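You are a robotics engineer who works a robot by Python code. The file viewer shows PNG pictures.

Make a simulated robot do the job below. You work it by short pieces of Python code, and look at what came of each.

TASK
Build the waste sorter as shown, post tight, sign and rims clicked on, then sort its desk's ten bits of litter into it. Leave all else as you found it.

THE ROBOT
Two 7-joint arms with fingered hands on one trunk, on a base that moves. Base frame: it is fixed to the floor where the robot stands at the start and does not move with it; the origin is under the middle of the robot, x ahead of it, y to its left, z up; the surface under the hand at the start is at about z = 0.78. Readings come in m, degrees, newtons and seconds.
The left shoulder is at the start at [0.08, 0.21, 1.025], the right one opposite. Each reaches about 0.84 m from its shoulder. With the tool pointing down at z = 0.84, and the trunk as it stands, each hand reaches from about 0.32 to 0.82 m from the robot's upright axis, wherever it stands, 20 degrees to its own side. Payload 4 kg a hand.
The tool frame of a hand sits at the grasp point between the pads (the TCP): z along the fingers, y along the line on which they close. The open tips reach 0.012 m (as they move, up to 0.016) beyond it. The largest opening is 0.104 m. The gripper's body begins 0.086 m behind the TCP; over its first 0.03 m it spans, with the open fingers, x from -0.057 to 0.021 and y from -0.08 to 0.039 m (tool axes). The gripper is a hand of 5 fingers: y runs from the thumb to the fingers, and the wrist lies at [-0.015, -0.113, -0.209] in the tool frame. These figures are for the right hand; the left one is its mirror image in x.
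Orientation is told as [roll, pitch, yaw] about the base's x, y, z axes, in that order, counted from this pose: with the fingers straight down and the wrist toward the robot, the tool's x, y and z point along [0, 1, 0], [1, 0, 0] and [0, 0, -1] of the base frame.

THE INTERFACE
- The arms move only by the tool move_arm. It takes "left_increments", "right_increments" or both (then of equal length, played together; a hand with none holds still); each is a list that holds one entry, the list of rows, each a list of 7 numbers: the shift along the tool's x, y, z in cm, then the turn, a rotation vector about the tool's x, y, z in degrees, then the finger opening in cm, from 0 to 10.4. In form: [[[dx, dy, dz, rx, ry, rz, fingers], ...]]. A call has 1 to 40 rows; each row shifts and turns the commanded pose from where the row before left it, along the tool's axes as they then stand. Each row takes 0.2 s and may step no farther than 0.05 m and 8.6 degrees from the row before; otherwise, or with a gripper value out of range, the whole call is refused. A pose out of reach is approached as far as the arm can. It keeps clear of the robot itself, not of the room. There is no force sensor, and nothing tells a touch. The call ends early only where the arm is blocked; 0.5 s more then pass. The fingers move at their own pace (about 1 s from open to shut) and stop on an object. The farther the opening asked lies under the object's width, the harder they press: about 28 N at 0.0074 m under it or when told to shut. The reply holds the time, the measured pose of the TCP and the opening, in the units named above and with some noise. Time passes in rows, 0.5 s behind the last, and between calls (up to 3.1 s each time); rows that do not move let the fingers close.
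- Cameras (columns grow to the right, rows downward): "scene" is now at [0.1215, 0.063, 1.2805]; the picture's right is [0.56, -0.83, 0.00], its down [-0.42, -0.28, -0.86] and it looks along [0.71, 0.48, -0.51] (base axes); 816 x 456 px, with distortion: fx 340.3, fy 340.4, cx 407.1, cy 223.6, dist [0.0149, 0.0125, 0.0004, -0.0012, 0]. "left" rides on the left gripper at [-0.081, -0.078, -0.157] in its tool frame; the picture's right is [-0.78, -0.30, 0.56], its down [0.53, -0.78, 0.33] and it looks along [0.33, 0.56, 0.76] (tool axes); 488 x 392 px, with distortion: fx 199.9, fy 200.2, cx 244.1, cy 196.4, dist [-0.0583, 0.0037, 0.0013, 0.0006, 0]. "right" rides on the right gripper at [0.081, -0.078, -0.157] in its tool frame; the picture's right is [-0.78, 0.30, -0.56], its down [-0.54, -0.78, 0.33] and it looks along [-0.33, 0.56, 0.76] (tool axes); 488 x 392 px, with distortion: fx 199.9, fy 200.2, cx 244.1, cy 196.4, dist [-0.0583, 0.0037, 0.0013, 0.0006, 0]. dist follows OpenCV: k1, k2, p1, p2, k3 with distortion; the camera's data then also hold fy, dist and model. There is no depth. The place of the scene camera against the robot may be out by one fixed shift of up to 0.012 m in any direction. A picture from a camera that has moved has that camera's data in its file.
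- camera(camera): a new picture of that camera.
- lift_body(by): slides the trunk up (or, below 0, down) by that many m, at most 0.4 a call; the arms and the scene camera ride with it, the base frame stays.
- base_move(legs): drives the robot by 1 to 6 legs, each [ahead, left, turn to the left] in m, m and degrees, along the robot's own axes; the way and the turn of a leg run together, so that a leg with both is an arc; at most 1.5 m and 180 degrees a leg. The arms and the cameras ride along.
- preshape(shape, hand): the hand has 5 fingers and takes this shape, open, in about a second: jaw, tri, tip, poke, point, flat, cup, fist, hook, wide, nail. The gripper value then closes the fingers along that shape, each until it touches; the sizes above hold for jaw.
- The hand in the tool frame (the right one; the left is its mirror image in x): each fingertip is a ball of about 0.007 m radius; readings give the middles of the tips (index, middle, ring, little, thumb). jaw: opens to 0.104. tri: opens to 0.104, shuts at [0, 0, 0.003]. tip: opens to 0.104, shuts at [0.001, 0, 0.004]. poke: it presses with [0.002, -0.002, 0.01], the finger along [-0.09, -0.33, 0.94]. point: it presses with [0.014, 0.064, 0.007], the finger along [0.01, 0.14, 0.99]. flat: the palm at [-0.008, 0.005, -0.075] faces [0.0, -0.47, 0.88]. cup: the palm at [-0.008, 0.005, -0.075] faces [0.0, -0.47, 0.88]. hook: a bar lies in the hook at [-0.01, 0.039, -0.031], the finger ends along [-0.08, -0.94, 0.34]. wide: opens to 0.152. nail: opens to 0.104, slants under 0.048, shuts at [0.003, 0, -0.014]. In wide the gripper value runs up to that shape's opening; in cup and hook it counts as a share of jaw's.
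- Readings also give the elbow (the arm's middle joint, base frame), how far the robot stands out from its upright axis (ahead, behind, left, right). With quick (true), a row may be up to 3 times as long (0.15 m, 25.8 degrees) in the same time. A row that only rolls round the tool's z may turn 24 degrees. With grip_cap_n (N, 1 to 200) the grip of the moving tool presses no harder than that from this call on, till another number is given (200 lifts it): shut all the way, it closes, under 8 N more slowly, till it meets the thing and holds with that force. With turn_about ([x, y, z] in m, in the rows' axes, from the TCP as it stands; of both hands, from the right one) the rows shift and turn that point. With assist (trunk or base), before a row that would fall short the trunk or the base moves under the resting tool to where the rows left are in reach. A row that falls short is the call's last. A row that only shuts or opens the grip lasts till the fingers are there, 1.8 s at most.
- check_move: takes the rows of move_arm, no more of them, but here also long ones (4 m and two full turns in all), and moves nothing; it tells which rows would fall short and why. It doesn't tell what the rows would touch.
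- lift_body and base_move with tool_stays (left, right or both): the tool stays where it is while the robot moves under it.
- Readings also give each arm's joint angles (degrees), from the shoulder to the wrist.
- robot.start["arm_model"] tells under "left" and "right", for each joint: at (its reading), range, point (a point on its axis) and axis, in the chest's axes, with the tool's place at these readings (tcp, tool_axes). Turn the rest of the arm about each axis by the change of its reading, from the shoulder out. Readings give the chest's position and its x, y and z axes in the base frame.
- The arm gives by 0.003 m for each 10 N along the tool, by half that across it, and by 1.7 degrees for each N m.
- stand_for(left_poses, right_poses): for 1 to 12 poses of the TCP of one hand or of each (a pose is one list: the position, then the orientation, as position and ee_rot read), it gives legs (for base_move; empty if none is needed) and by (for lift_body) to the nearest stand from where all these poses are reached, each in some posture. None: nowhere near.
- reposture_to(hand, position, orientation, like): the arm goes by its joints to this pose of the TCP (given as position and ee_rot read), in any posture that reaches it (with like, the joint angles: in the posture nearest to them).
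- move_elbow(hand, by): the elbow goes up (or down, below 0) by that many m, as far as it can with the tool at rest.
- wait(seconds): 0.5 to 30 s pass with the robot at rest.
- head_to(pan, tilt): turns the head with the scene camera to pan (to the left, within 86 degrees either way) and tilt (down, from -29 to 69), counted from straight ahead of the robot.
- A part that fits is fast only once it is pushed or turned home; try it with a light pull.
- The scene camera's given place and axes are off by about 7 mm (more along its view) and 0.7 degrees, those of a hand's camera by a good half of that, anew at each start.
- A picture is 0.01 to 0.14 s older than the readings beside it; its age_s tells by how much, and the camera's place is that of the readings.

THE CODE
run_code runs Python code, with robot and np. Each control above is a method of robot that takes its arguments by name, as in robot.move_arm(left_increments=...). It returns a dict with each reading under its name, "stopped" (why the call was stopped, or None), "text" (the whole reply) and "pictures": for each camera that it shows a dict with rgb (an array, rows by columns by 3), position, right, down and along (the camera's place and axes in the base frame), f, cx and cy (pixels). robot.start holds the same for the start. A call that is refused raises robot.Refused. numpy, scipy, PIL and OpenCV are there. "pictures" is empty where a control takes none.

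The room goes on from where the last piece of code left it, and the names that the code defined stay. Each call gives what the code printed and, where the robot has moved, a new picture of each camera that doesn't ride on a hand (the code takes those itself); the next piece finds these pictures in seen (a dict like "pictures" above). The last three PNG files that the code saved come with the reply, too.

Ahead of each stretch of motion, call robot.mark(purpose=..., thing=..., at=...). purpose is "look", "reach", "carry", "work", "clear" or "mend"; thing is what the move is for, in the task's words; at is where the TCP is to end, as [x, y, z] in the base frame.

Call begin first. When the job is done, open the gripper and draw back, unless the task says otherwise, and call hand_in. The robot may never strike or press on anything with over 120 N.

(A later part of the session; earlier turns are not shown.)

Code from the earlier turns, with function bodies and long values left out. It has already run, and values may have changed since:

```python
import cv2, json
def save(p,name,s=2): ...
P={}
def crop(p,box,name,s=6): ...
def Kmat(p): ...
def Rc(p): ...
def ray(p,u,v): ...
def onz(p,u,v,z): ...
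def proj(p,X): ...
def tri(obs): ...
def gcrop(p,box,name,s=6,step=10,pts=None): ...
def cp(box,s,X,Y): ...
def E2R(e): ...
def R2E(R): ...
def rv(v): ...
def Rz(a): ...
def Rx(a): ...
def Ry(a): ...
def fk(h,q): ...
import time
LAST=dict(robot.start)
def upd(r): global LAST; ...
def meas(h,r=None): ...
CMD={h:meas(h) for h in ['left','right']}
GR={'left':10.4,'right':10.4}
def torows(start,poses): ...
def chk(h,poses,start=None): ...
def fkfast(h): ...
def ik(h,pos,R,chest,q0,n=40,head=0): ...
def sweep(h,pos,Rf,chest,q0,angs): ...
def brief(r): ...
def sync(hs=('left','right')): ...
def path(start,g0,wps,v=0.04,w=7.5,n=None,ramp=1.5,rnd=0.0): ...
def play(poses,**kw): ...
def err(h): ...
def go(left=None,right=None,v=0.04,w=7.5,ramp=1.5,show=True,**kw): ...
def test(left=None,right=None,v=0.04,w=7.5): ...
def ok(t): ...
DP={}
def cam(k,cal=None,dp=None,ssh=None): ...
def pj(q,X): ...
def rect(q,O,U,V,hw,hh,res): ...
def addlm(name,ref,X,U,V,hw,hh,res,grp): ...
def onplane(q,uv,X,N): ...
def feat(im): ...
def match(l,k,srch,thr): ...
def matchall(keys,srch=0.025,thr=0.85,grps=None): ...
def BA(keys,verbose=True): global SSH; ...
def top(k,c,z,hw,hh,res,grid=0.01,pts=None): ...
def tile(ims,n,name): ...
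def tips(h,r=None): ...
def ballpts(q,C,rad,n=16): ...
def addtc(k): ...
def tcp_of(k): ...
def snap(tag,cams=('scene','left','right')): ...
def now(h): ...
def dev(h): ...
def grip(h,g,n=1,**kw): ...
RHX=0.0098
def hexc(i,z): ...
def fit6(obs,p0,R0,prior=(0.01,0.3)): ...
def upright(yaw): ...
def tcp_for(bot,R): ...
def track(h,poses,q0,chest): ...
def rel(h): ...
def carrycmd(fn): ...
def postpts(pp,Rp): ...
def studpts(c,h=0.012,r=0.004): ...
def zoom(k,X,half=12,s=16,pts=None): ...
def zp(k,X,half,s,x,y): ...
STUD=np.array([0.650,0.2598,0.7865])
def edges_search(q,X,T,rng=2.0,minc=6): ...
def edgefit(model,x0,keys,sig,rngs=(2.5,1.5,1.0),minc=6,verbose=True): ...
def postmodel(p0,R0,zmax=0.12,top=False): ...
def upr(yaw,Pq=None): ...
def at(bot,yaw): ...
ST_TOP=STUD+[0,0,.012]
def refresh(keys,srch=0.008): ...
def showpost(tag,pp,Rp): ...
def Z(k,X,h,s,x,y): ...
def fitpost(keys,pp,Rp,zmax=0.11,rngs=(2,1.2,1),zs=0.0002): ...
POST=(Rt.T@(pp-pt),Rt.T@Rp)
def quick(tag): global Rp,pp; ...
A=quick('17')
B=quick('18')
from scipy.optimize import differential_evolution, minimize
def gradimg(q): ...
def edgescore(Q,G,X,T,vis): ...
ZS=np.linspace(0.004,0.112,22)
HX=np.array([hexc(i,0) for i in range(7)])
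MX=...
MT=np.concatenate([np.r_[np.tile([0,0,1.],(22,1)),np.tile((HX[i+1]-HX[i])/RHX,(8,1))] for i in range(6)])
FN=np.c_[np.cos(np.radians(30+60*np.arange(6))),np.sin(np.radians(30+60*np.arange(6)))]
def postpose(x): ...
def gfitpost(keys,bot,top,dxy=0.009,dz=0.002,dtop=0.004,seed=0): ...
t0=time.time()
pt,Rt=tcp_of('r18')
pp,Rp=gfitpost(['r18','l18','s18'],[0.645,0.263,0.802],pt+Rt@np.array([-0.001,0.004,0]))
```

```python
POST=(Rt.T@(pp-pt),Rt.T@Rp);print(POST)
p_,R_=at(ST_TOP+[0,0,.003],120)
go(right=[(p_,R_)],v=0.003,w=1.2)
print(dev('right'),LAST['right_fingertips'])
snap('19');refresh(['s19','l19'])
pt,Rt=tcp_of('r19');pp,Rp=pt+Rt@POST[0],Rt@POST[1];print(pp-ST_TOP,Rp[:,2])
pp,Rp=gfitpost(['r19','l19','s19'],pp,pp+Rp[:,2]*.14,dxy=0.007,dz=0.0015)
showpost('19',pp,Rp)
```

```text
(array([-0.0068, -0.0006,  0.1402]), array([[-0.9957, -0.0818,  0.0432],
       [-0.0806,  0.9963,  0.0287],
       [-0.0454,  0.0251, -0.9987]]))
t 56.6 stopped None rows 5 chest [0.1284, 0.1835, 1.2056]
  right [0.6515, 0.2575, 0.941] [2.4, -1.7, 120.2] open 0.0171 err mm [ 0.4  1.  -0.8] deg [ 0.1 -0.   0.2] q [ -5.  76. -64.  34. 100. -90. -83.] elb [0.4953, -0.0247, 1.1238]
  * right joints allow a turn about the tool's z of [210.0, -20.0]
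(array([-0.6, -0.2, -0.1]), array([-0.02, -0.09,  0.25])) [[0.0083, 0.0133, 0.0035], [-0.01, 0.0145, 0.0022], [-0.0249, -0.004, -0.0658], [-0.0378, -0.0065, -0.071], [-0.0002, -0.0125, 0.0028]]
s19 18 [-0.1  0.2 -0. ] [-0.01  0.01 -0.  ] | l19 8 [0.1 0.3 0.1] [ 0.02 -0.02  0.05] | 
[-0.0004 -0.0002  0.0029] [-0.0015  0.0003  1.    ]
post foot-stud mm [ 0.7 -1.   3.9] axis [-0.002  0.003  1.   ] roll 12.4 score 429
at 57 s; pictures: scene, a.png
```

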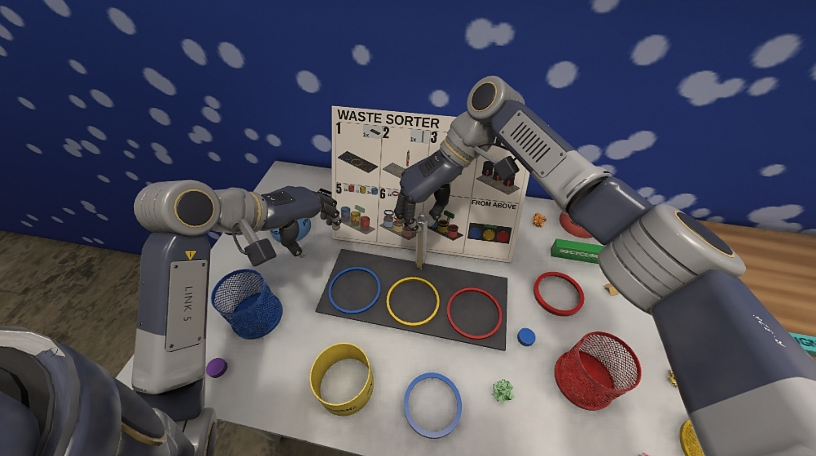

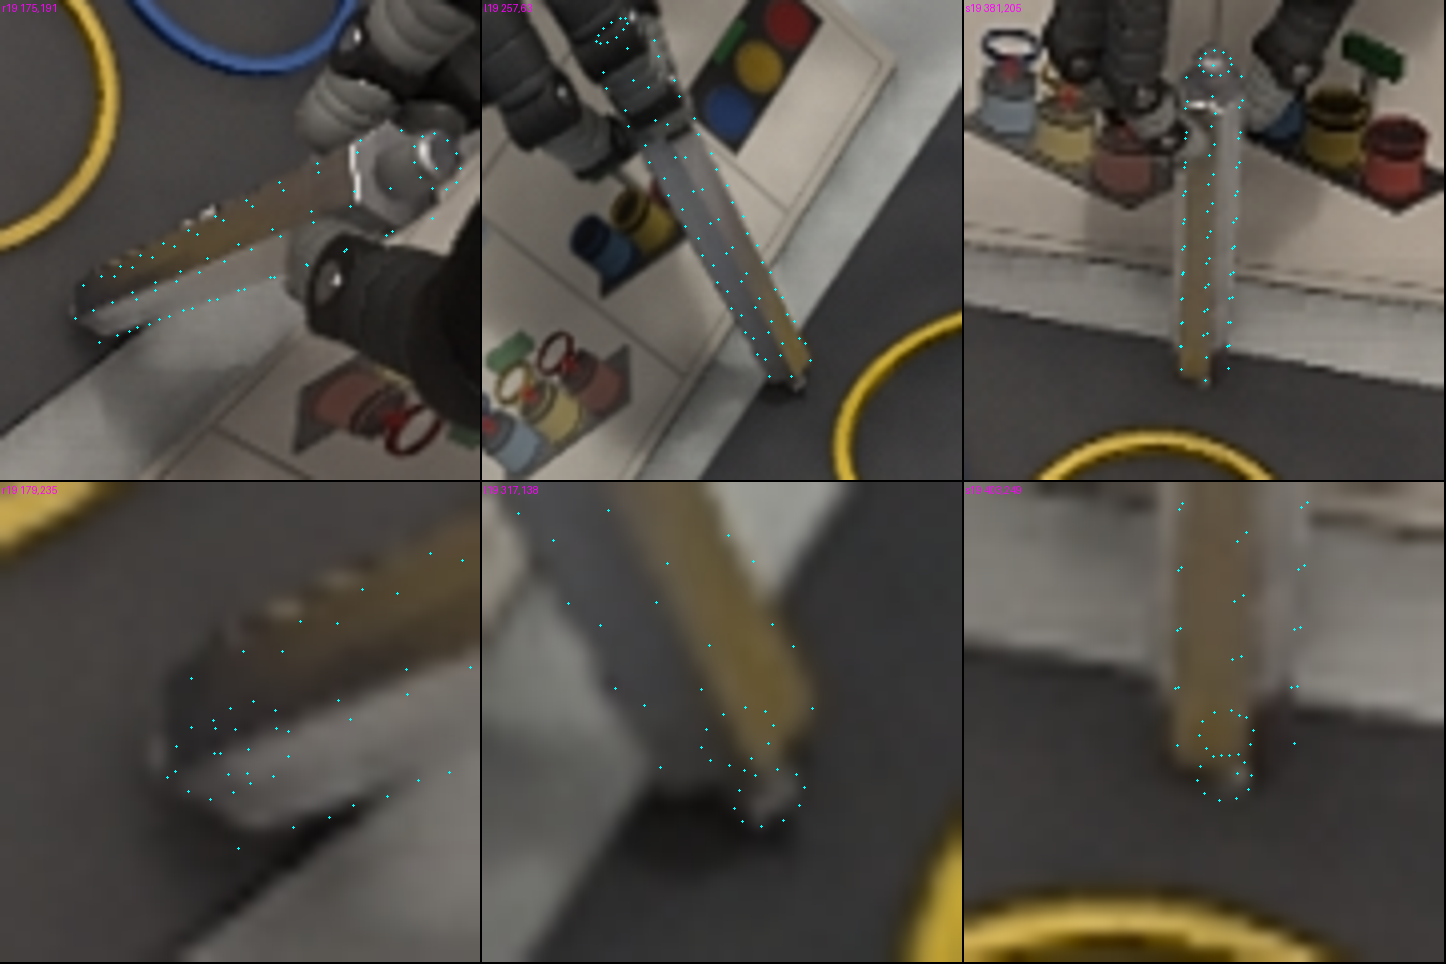

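```python
robot.mark(purpose="work", thing="post", at=[0.651,0.2565,0.934])
go(right=[(CMD['right'][0]+[0.0,0.0,-0.007],CMD['right'][1])],v=0.002)
print(dev('right'),LAST['right_fingertips'])
snap('20');refresh(['s20','l20'])
pt,Rt=tcp_of('r20');pp,Rp=pt+Rt@POST[0],Rt@POST[1];print(pp-ST_TOP,Rp[:,2])
showpost('20',pp,Rp)
_=gfitpost(['r20','l20','s20'],pp+[0,0,.002],pp+Rp[:,2]*.14,dxy=0.004,dz=0.004)
```

```text
t 57.9 stopped None rows 6 chest [0.1296, 0.1843, 1.2061]
  right [0.6513, 0.2571, 0.9362] [2.3, -1.8, 120.2] open 0.0179 err mm [0.2 0.6 1.4] deg [ 0.2 -0.1  0.2] q [ -5.  76. -64.  34. 100. -90. -84.] elb [0.4937, -0.0208, 1.1229]
  * right joints allow a turn about the tool's z of [210.0, -20.0]
(array([-0.3, -0.5,  4.5]), array([ 0.15, -0.24,  0.26])) [[0.0081, 0.0127, 0.0035], [-0.01, 0.0145, 0.0022], [-0.0249, -0.004, -0.0658], [-0.0378, -0.0065, -0.071], [-0.0008, -0.0125, 0.0021]]
s20 18 [-0.1  0.1  0. ] [-0.  0. -0.] | l20 8 [0.1 0.3 0.1] [ 0.03 -0.03  0.05] | 
[ 0.0003 -0.0001  0.0004] [-0.0041 -0.0027  1.    ]
post foot-stud mm [-1.4 -3.7 -0.5] axis [0.007 0.031 0.999] roll 25.1 score 442
at 58 s; pictures: scene, a.png
```

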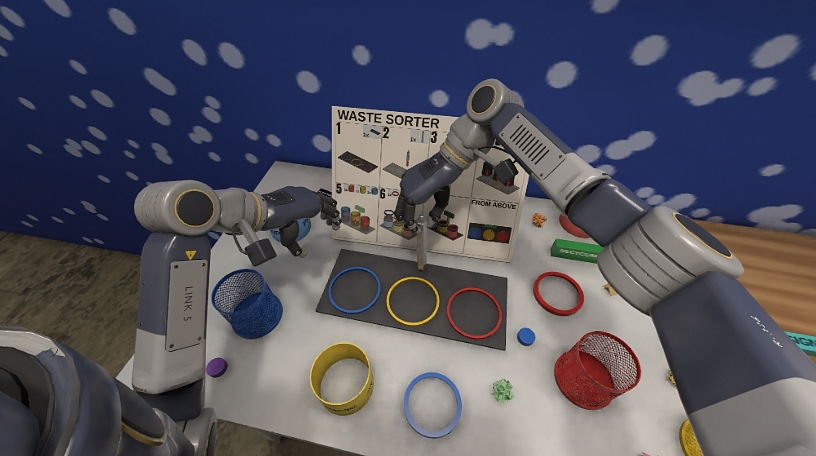

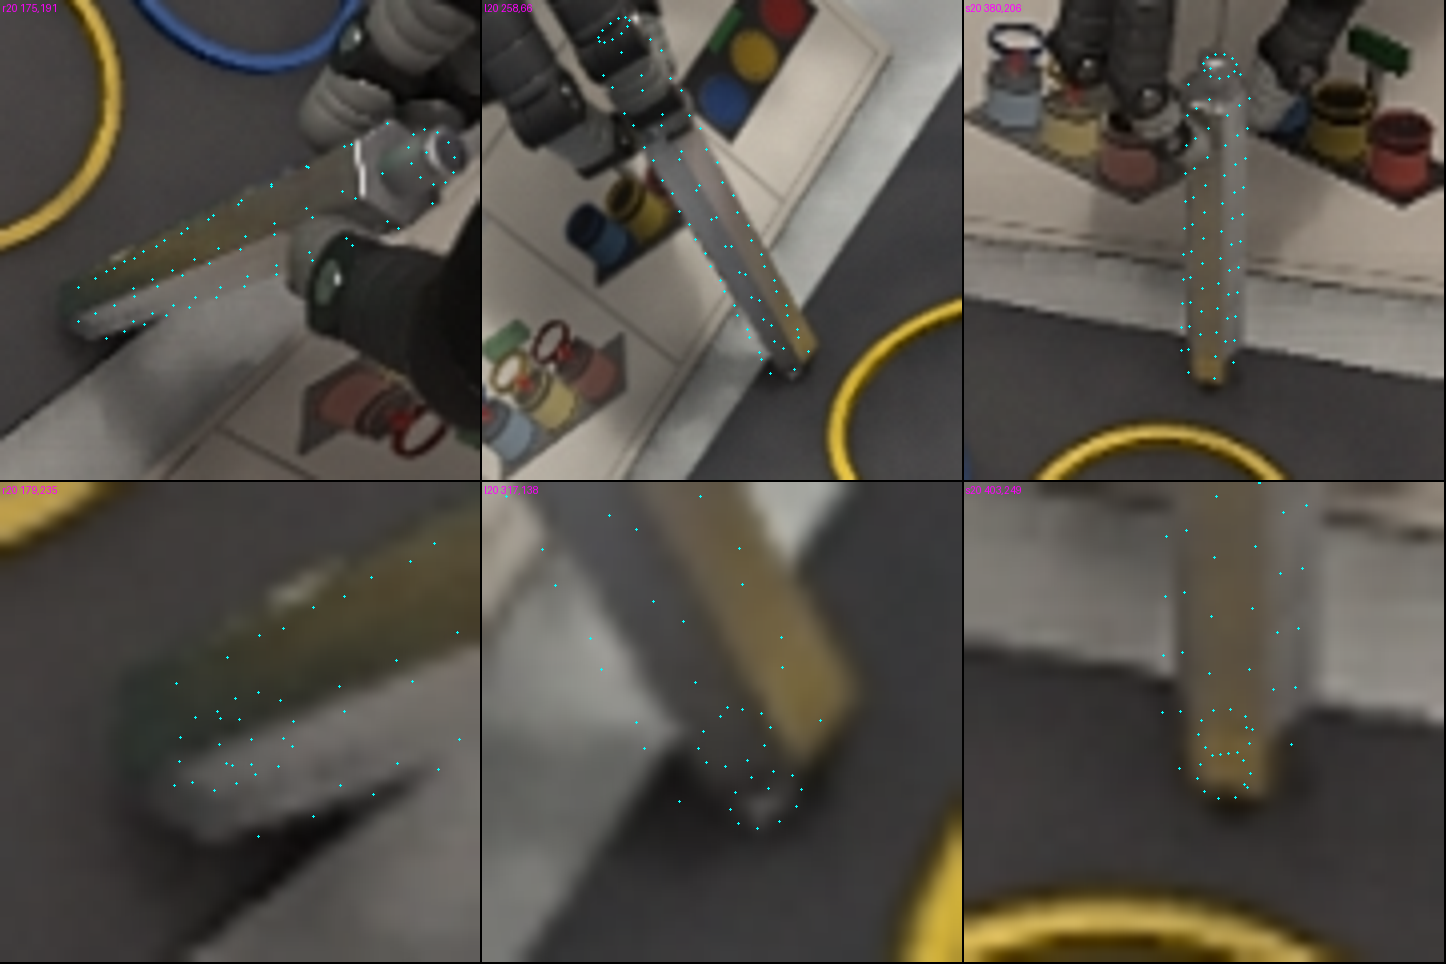

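```python
robot.mark(purpose="mend", thing="post", at=[0.652,0.259,0.939])
c=CMD['right'][0];R_=CMD['right'][1]
play({'right':[(c+[0,0,.003],R_,0),(c+[0,0,.0055],R_,0),(c+[0.0005,0.001,.0057],R_,0),(c+[0.001,0.002,.0057],R_,0)]})
print(dev('right'),LAST['right_fingertips'])
snap('21');refresh(['s21','l21'])
pt,Rt=tcp_of('r21');pp,Rp=pt+Rt@POST[0],Rt@POST[1];print(pp-ST_TOP,Rp[:,2])
pp,Rp=gfitpost(['r21','l21','s21'],pp+[0,0,.001],pp+Rp[:,2]*.14,dxy=0.006,dz=0.002)
showpost('21',pp,Rp)
```

```text
(array([0.5, 0.5, 0.6]), array([ 0.14, -0.14,  0.14])) [[0.0081, 0.0127, 0.0035], [-0.0089, 0.0157, 0.0014], [-0.0249, -0.004, -0.0658], [-0.0378, -0.0065, -0.071], [-0.0008, -0.0125, 0.0021]]
s21 18 [-0.1  0.2 -0. ] [-0.01  0.01 -0.  ] | l21 7 [0.1 0.4 0.1] [ 0.03 -0.02  0.05] | 
[0.0018 0.0029 0.0024] [-0.0023 -0.0024  1.    ]
post foot-stud mm [1.6 0.8 1.9] axis [-0.004  0.009  1.   ] roll 26.9 score 409
at 59 s; pictures: scene, a.png
```

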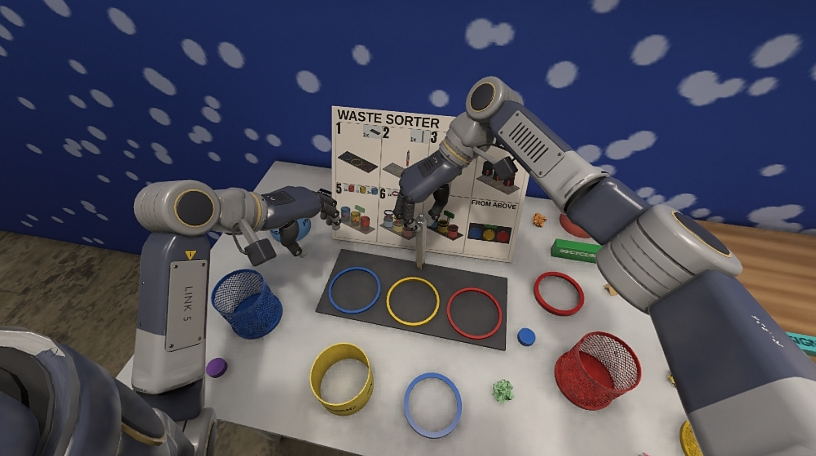

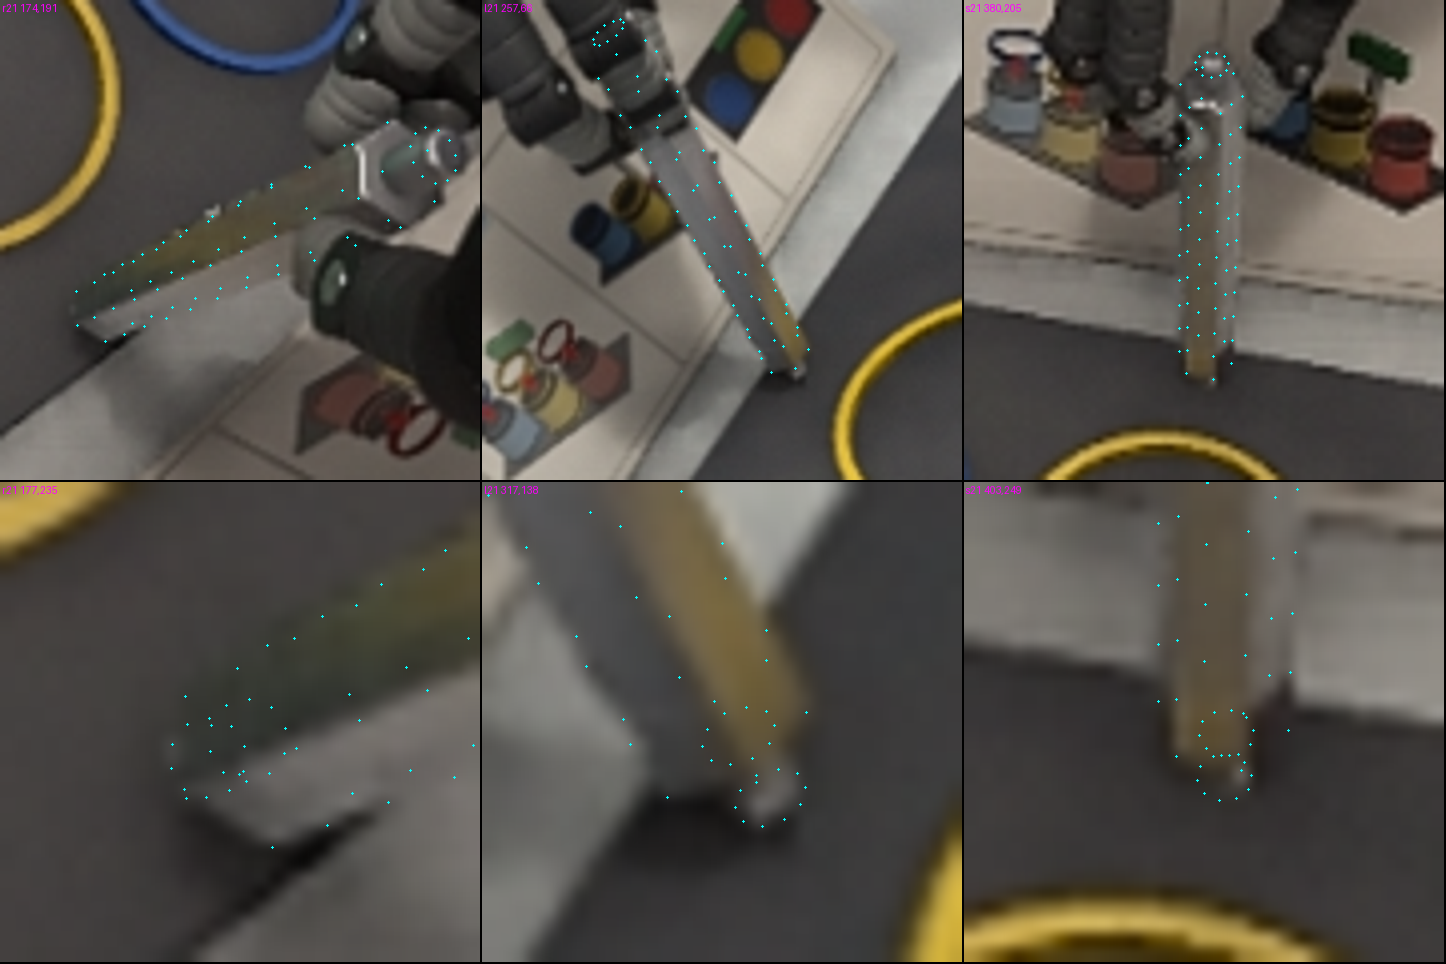

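```python
robot.mark(purpose="work", thing="post", at=[0.651,0.258,0.936])
c=CMD['right'][0]
play({'right':[(c+[-0.0016,-0.0007,-0.0003],R_,0),(c+[-0.0016,-0.0007,-0.0022],R_,0),(c+[-0.0016,-0.0007,-0.0045],R_,0)]})
print(dev('right'),LAST['right_position'],LAST['right_fingertips'])
snap('22');refresh(['s22','l22'])
pt,Rt=tcp_of('r22');pp,Rp=pt+Rt@POST[0],Rt@POST[1];print(pp-ST_TOP,Rp[:,2])
pp,Rp=gfitpost(['r22','l22','s22'],pp+[0,0,.001],pp+Rp[:,2]*.14,dxy=0.006,dz=0.003)
showpost('22',pp,Rp)
```

```text
(array([1.8, 0.8, 0. ]), array([-0.04, -0.13,  0.2 ])) [0.6506, 0.2593, 0.9357] [[0.0081, 0.0127, 0.0035], [-0.0089, 0.0157, 0.0014], [-0.0249, -0.004, -0.0658], [-0.0378, -0.0065, -0.071], [-0.0008, -0.0125, 0.0021]]
s22 18 [-0.1  0.2  0. ] [-0.    0.01 -0.  ] | l22 7 [0.1 0.4 0.1] [ 0.03 -0.02  0.05] | 
[ 0.0014  0.002  -0.0028] [-0.0023  0.0006  1.    ]
post foot-stud mm [ 1.  0. -3.] axis [-0.001  0.013  1.   ] roll 25.1 score 443
at 60 s; pictures: scene, a.png
```

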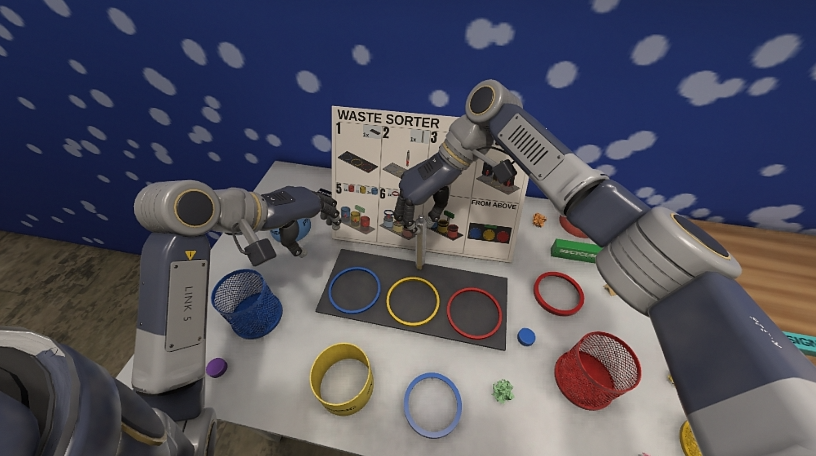

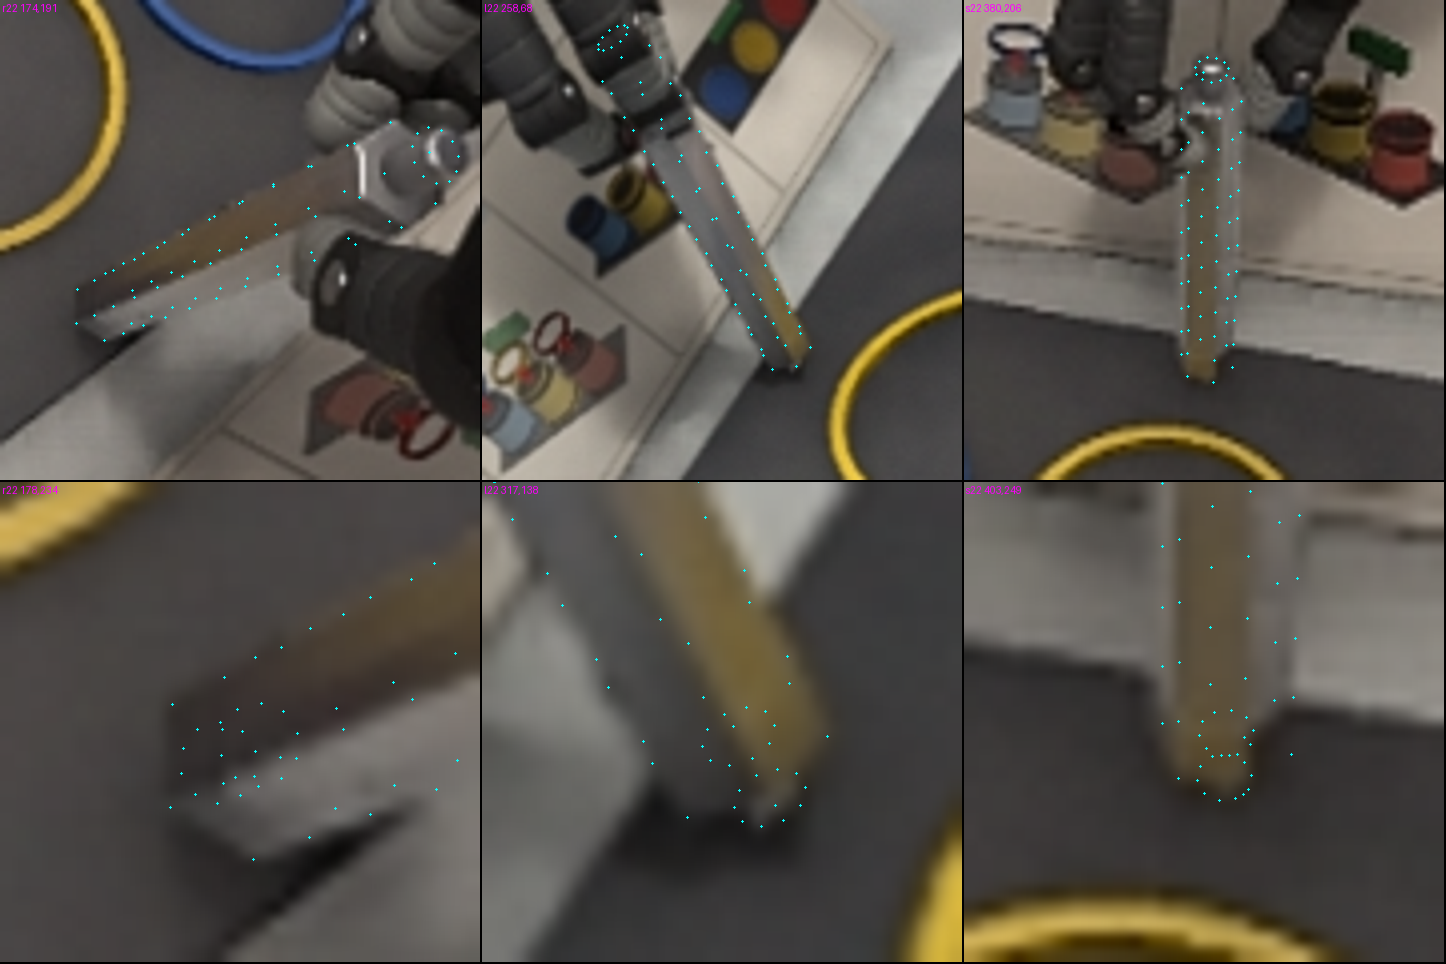

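```python
c=CMD['right'][0]
play({'right':[(c+[0,-0.0003,-0.002],R_,0),(c+[0,-0.0006,-0.004],R_,0)]})
print(dev('right'),LAST['right_position'],LAST['right_fingertips'])
snap('23');refresh(['s23','l23'])
pt,Rt=tcp_of('r23');pp,Rp=pt+Rt@POST[0],Rt@POST[1];print(pp-ST_TOP,Rp[:,2])
pp,Rp=gfitpost(['r23','l23','s23'],pp+[0,0,.001],pp+Rp[:,2]*.14,dxy=0.004,dz=0.003)
showpost('23',pp,Rp)
```

```text
(array([-0.5, -1. , -0.6]), array([ 0.05, -0.16,  0.27])) [0.6506, 0.2565, 0.9304] [[0.0081, 0.0127, 0.0035], [-0.0094, 0.0137, 0.0018], [-0.0249, -0.004, -0.0658], [-0.0378, -0.0065, -0.071], [-0.0008, -0.0125, 0.0021]]
s23 18 [-0.1  0.2  0. ] [-0.01  0.01  0.  ] | l23 8 [0.2 0.3 0.1] [ 0.03 -0.03  0.05] | 
[-0.0007 -0.0002 -0.0074] [-0.0028 -0.0009  1.    ]
post foot-stud mm [ 0.7 -2.  -7. ] axis [-0.007  0.008  1.   ] roll 12.9 score 391
at 62 s; pictures: scene, a.png
```

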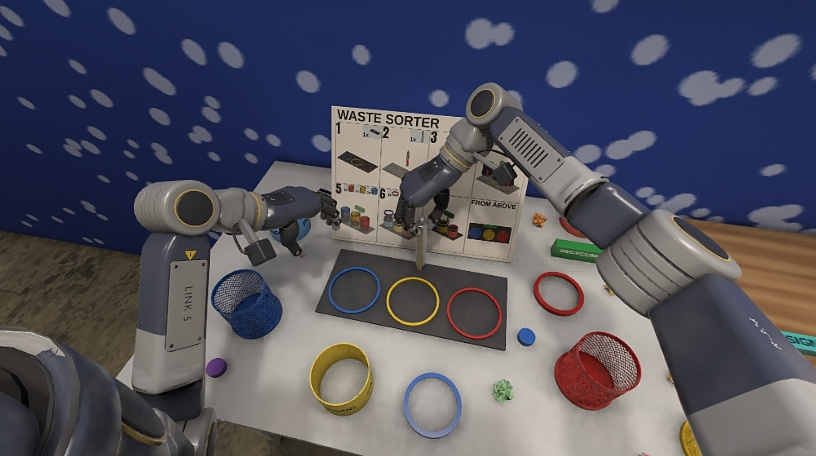

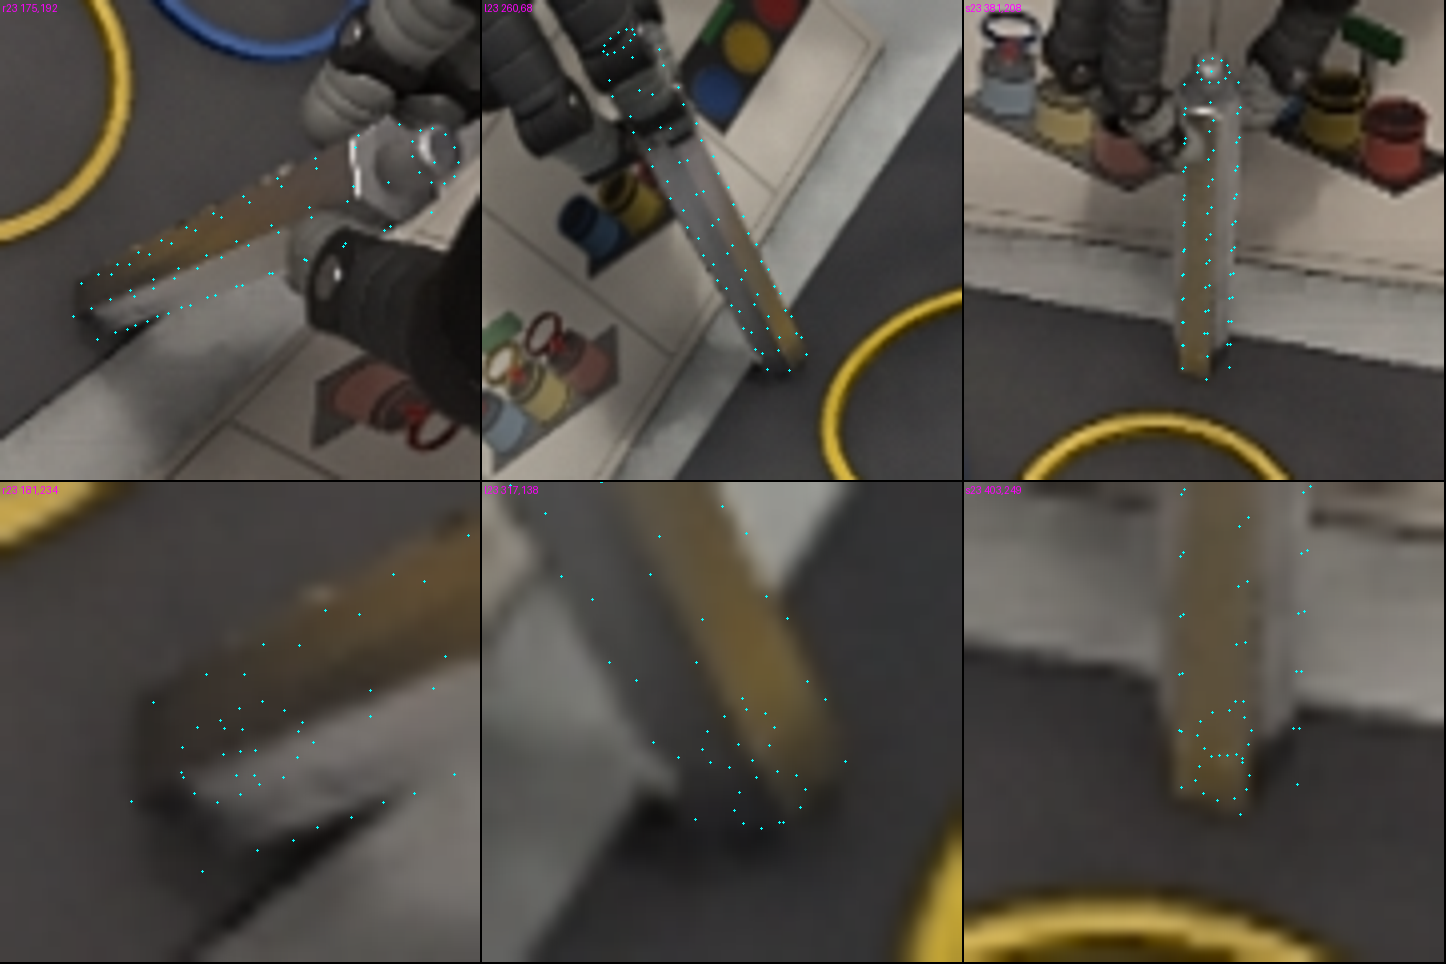

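```python
c=CMD['right'][0]
play({'right':[(c+[0,0.0003,-0.002],R_,0),(c+[0,0.0006,-0.0035],R_,0)]})
print(dev('right'),LAST['right_position'],LAST['right_fingertips'])
snap('24');refresh(['s24','l24'])
pt,Rt=tcp_of('r24');pp,Rp=pt+Rt@POST[0],Rt@POST[1];print(pp-ST_TOP,Rp[:,2])
showpost('24',pp,Rp)
```

```text
(array([0.9, 0. , 1.4]), array([-0.01, -0.14,  0.29])) [0.651, 0.2586, 0.9308] [[0.0081, 0.0127, 0.0035], [-0.0094, 0.0137, 0.0018], [-0.0249, -0.004, -0.0658], [-0.0378, -0.0065, -0.071], [-0.0008, -0.0125, 0.0021]]
s24 18 [-0.1  0.2 -0. ] [-0.    0.01 -0.  ] | l24 8 [0.2 0.3 0.1] [ 0.03 -0.03  0.05] | 
[ 0.0007  0.0013 -0.0089] [-0.0024  0.0002  1.    ]
at 62 s; pictures: scene, a.png
```

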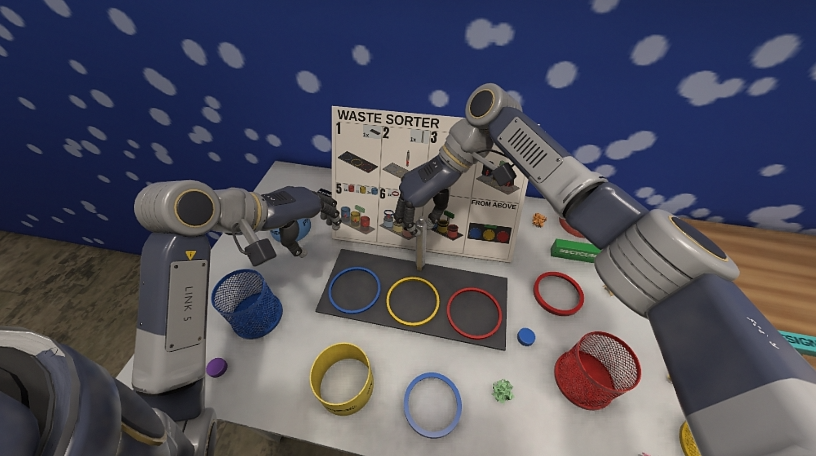

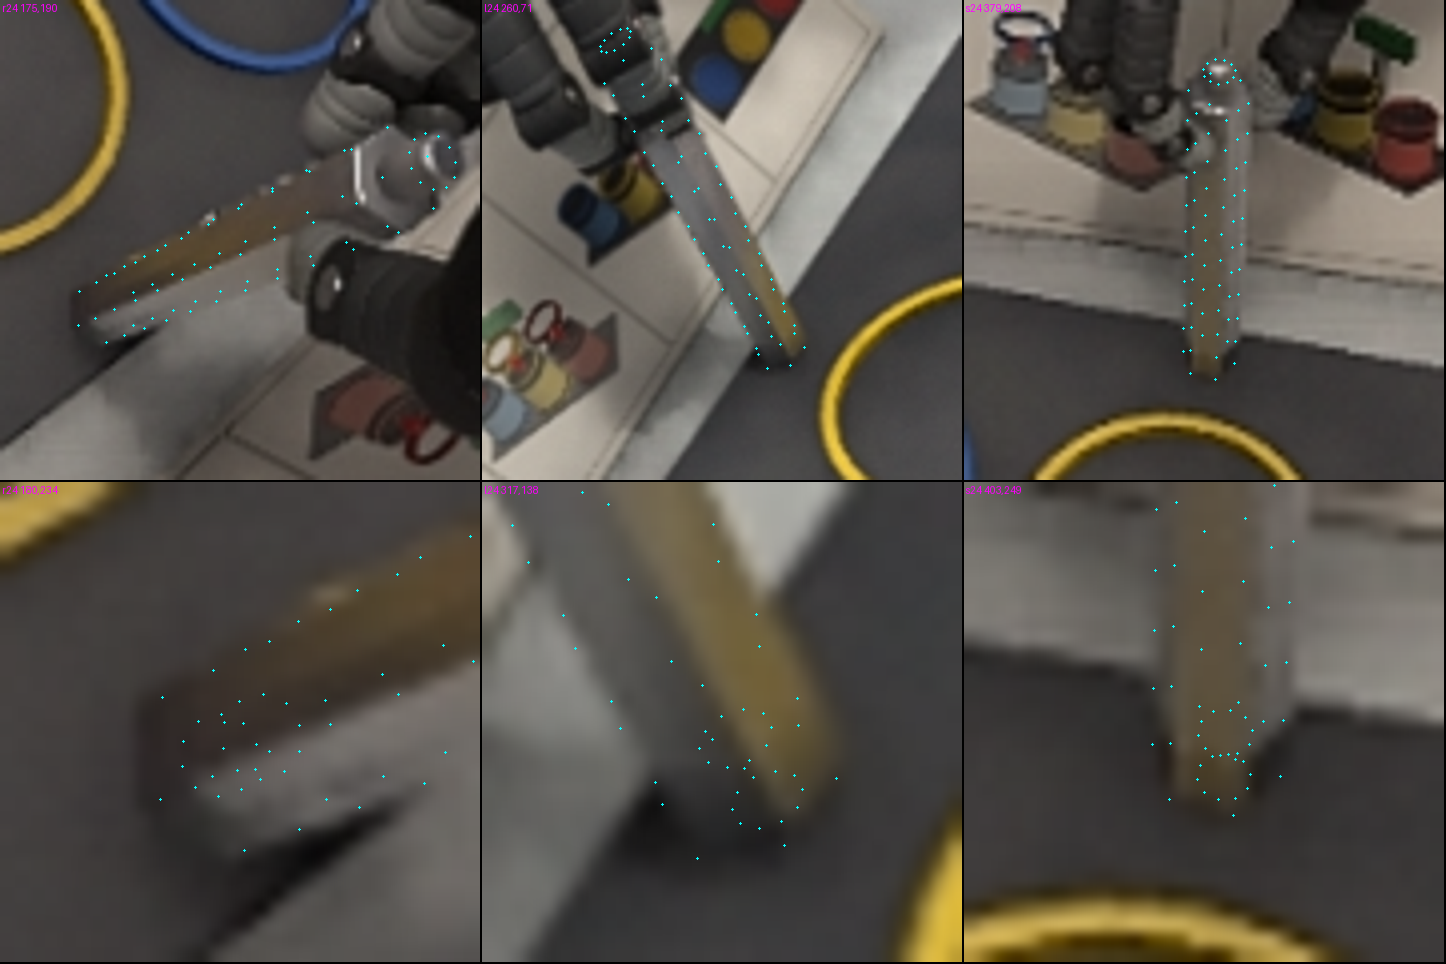

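```python
AX=np.array([0.6503,0.2595,0])
def screw(h,ang,dz,step=8.0,g=None):
    p,R=CMD[h];n=int(np.ceil(abs(ang)/step+1.5));t=np.arange(n)+.5;sp=np.minimum(1,np.minimum(t,n-t)/1.5);u=np.cumsum(sp)/sp.sum()
    return [(AX+Rz(ang*s)@(p-AX)+[0,0,dz*s],Rz(ang*s)@R,GR[h] if g is None else g) for s in u]
ps=screw('right',-180,-0.0006)
print(robot.check_move(right_increments=[torows(CMD['right'],ps)])['text'].split('\n')[0])
robot.mark(purpose="work", thing="post", at=[float(x) for x in ps[-1][0]])
r=play({'right':ps});brief(r)
print(dev('right'),LAST['right_fingertips'])
snap('25');refresh(['s25','l25'])
pt,Rt=tcp_of('r25');pp,Rp=pt+Rt@POST[0],Rt@POST[1];print(pp-ST_TOP,Rp[:,2])
showpost('25',pp,Rp)
```

```text
every row is in reach
t 68.0 stopped None | base [0.122, 0.1818, -0.4] chest z 1.2059
  left [0.5794, 0.4378, 0.9418] [0.1, -9.8, -30.1] open 0.0587 jaw q [66.4, 23.4, -45.6, 114.3, -131.3, 89.5, 150.6] elb [0.2383, 0.4944, 0.9226]
  right [0.649, 0.2614, 0.9316] [2.2, -1.8, -60.0] open 0.0178 tri q [-24.7, 70.4, -63.7, 48.9, 23.1, -115.1, 118.3] elb [0.4702, 0.0739, 1.0929]
  * right joints allow a turn about the tool's z of [40.0, -210.0]
(array([-1.3, -0.6,  3.3]), array([-0.33,  0.12,  0.13])) [[0.0081, 0.0127, 0.0035], [-0.0085, 0.0152, 0.0022], [-0.0249, -0.004, -0.0658], [-0.0378, -0.0065, -0.071], [-0.0008, -0.0125, 0.0021]]
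s25 19 [ 0.   0.2 -0.1] [-0.    0.01 -0.  ] | l25 8 [0.1 0.4 0.1] [-0.01 -0.01  0.05] | 
[-0.0004 -0.0033 -0.0076] [0.0021 0.0058 1.    ]
at 68 s; pictures: scene, a.png
```

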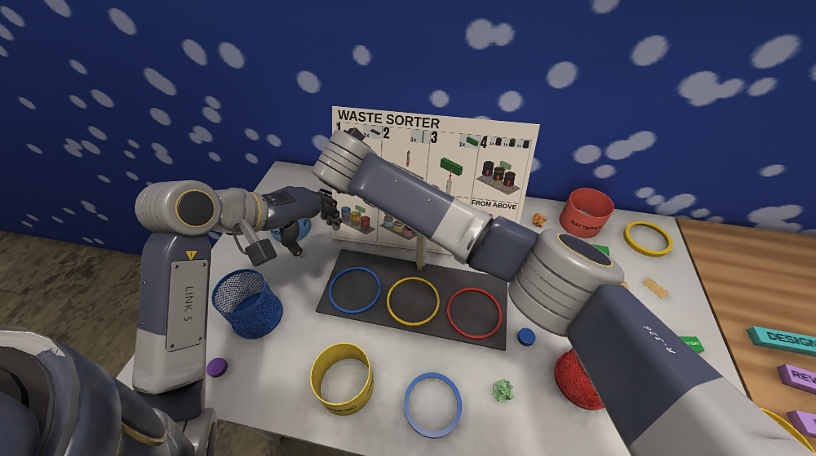

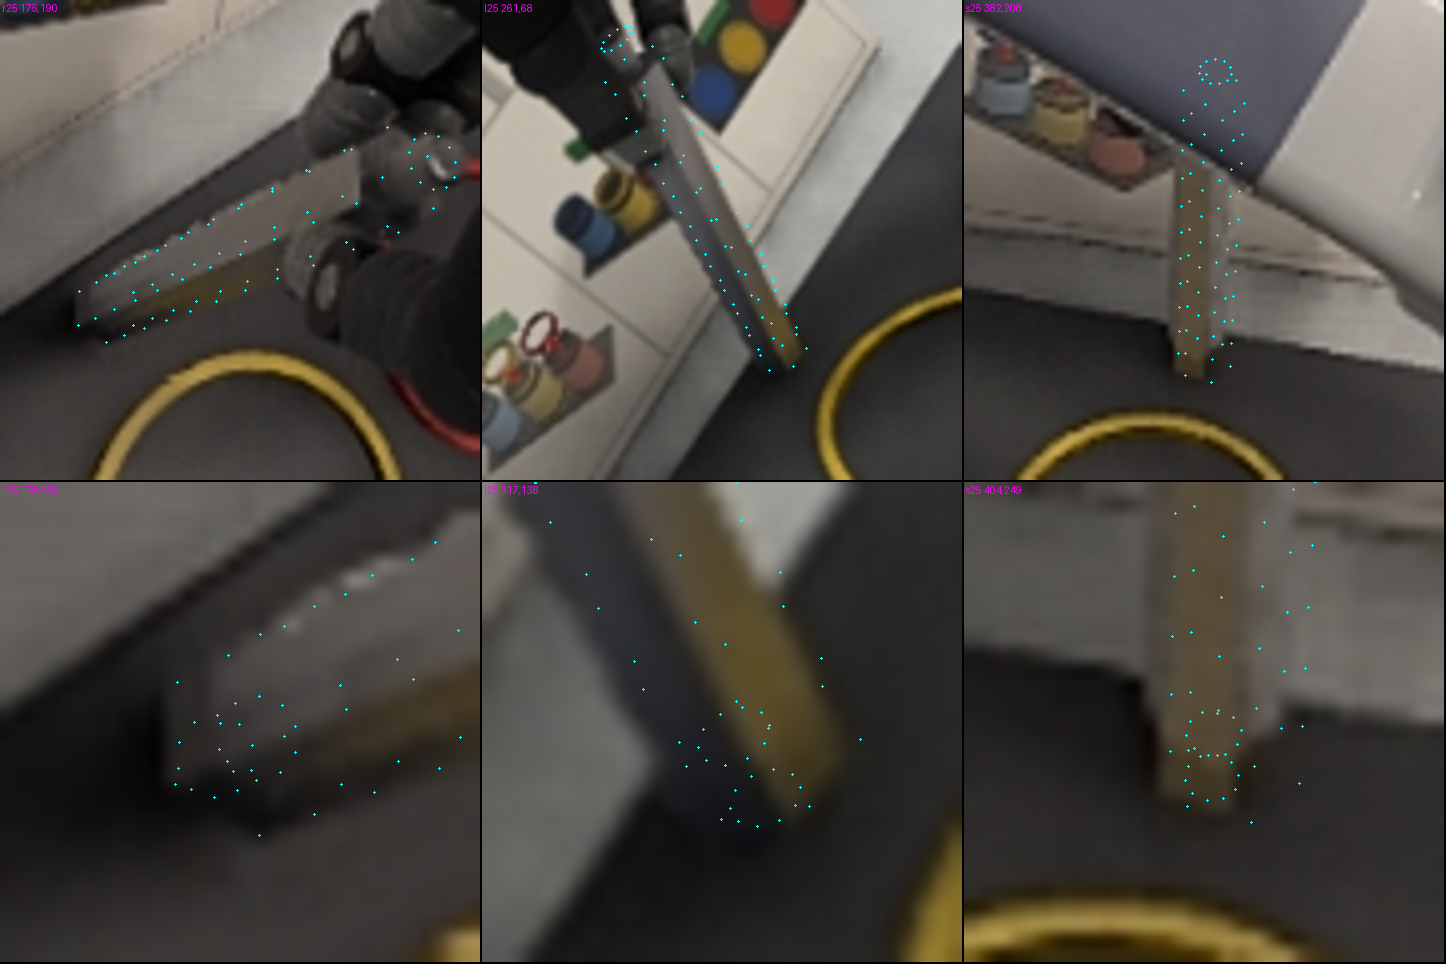

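```python
def rolls(h,start,ang,step,g,ramp=1.0):
    p,R=start;n=int(np.ceil(abs(ang)/step+ramp));t=np.arange(n)+.5;sp=np.minimum(1,np.minimum(t,n-t)/ramp);u=np.cumsum(sp)/sp.sum()
    return [(p,R@Rz(-ang*s),g) for s in u]   # ang: yaw about the vertical, tool pointing down
ZG=0.9275
pc=np.array([0.6503,0.2597,ZG]);p,R=CMD['right']
Rps=[(p+[0,0,.002],R,2.6),(p+[0,0,.002],R,3.4),(pc,E2R([0,0,-60]),3.4)]+rolls('right',(pc,E2R([0,0,-60])),180,20,3.4)
RL=E2R([0,-5,-30]);hold=np.array([0.567,0.390,0.7975])
Lps=path(CMD['left'],GR['left'],[(hold+[0,0.005,0.05],RL,1.2),(hold+[0,0,0.002],RL,1.0)],v=0.03,n=len(Rps)-2)+[(hold-[0,0,.002],RL,1.0),(hold-[0,0,.005],RL,1.0)]
x=robot.check_move(right_increments=[torows(CMD['right'],Rps)],left_increments=[torows(CMD['left'],Lps)]);print(x['text'])
tr=track('left',Lps,LAST['left_joint angles'],np.array(LAST['chest position']));print(tr[-1][0],tr[-1][2][3])
```

```text
every row is in reach
left fingertips at the last pose, as now bent (base frame): [[0.595, 0.364, 0.792], [0.604, 0.379, 0.792], [0.611, 0.393, 0.796], [0.62, 0.406, 0.808], [0.534, 0.407, 0.787]]
right fingertips at the last pose, as now bent (base frame): [[0.637, 0.267, 0.925], [0.65, 0.277, 0.926], [0.674, 0.269, 0.994], [0.685, 0.273, 0.999], [0.656, 0.249, 0.926]]
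[  69.5806   -1.1707  -51.9426  103.0442 -149.7788   73.8285  131.1206] [0.1862 0.38   0.9069]
at 68 s; pictures: scene
```

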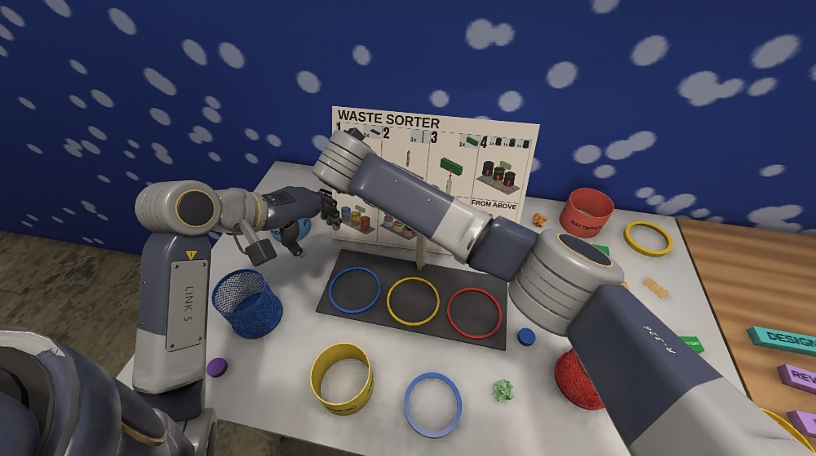

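```python
robot.mark(purpose="work", thing="post", at=[float(x) for x in pc])
r=play({'right':Rps,'left':Lps});brief(r)
print(dev('right'),dev('left'),LAST['left_fingertips'])
snap('26');refresh(['s26','l26'])
pp,Rp=gfitpost(['r26','l26','s26'],[0.650,0.260,0.790],[0.650,0.260],dxy=0.002,dz=0.003)
showpost('26',pp,Rp);save(P['l26'],'b.png')
```

```text
t 71.8 stopped None | base [0.122, 0.1818, -0.4] chest z 1.206
  left [0.5653, 0.3882, 0.8016] [0.2, -5.1, -30.0] open 0.011 jaw q [67.6, -1.1, -50.3, 105.1, -150.6, 75.0, 132.5] elb [0.1854, 0.3814, 0.906]
  right [0.6513, 0.2583, 0.9277] [0.1, -0.1, 119.9] open 0.0321 tri q [-3.9, 74.7, -65.9, 37.7, 98.6, -87.0, -82.6] elb [0.4961, -0.0262, 1.1187]
  * left joints allow a turn about the tool's z of [160.0, -10.0]
  * right joints allow a turn about the tool's z of [210.0, -20.0]
(array([-0.1, -0.1,  0.9]), array([ 0.03,  0.18, -0.03])) (array([-1.6, -1. ,  7.8]), array([ 0.31, -0.21,  0.06])) [[-0.0062, 0.0126, 0.0038], [0.0112, 0.012, 0.0039], [0.0271, 0.0132, 0.0003], [0.0428, 0.0153, -0.0119], [-0.0011, -0.0102, 0.0015]]
s26 18 [-0.   0.2 -0. ] [-0.01  0.01 -0.  ] | l26 3 [ 0.3 -0.6  0. ] [ 0.04  0.   -0.05] | 
post foot-stud mm [ 0.7 -0.3 -7.6] axis [-0.008  0.002  1.   ] roll 24.5 score 358
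at 72 s; pictures: scene, a.png, b.png
```

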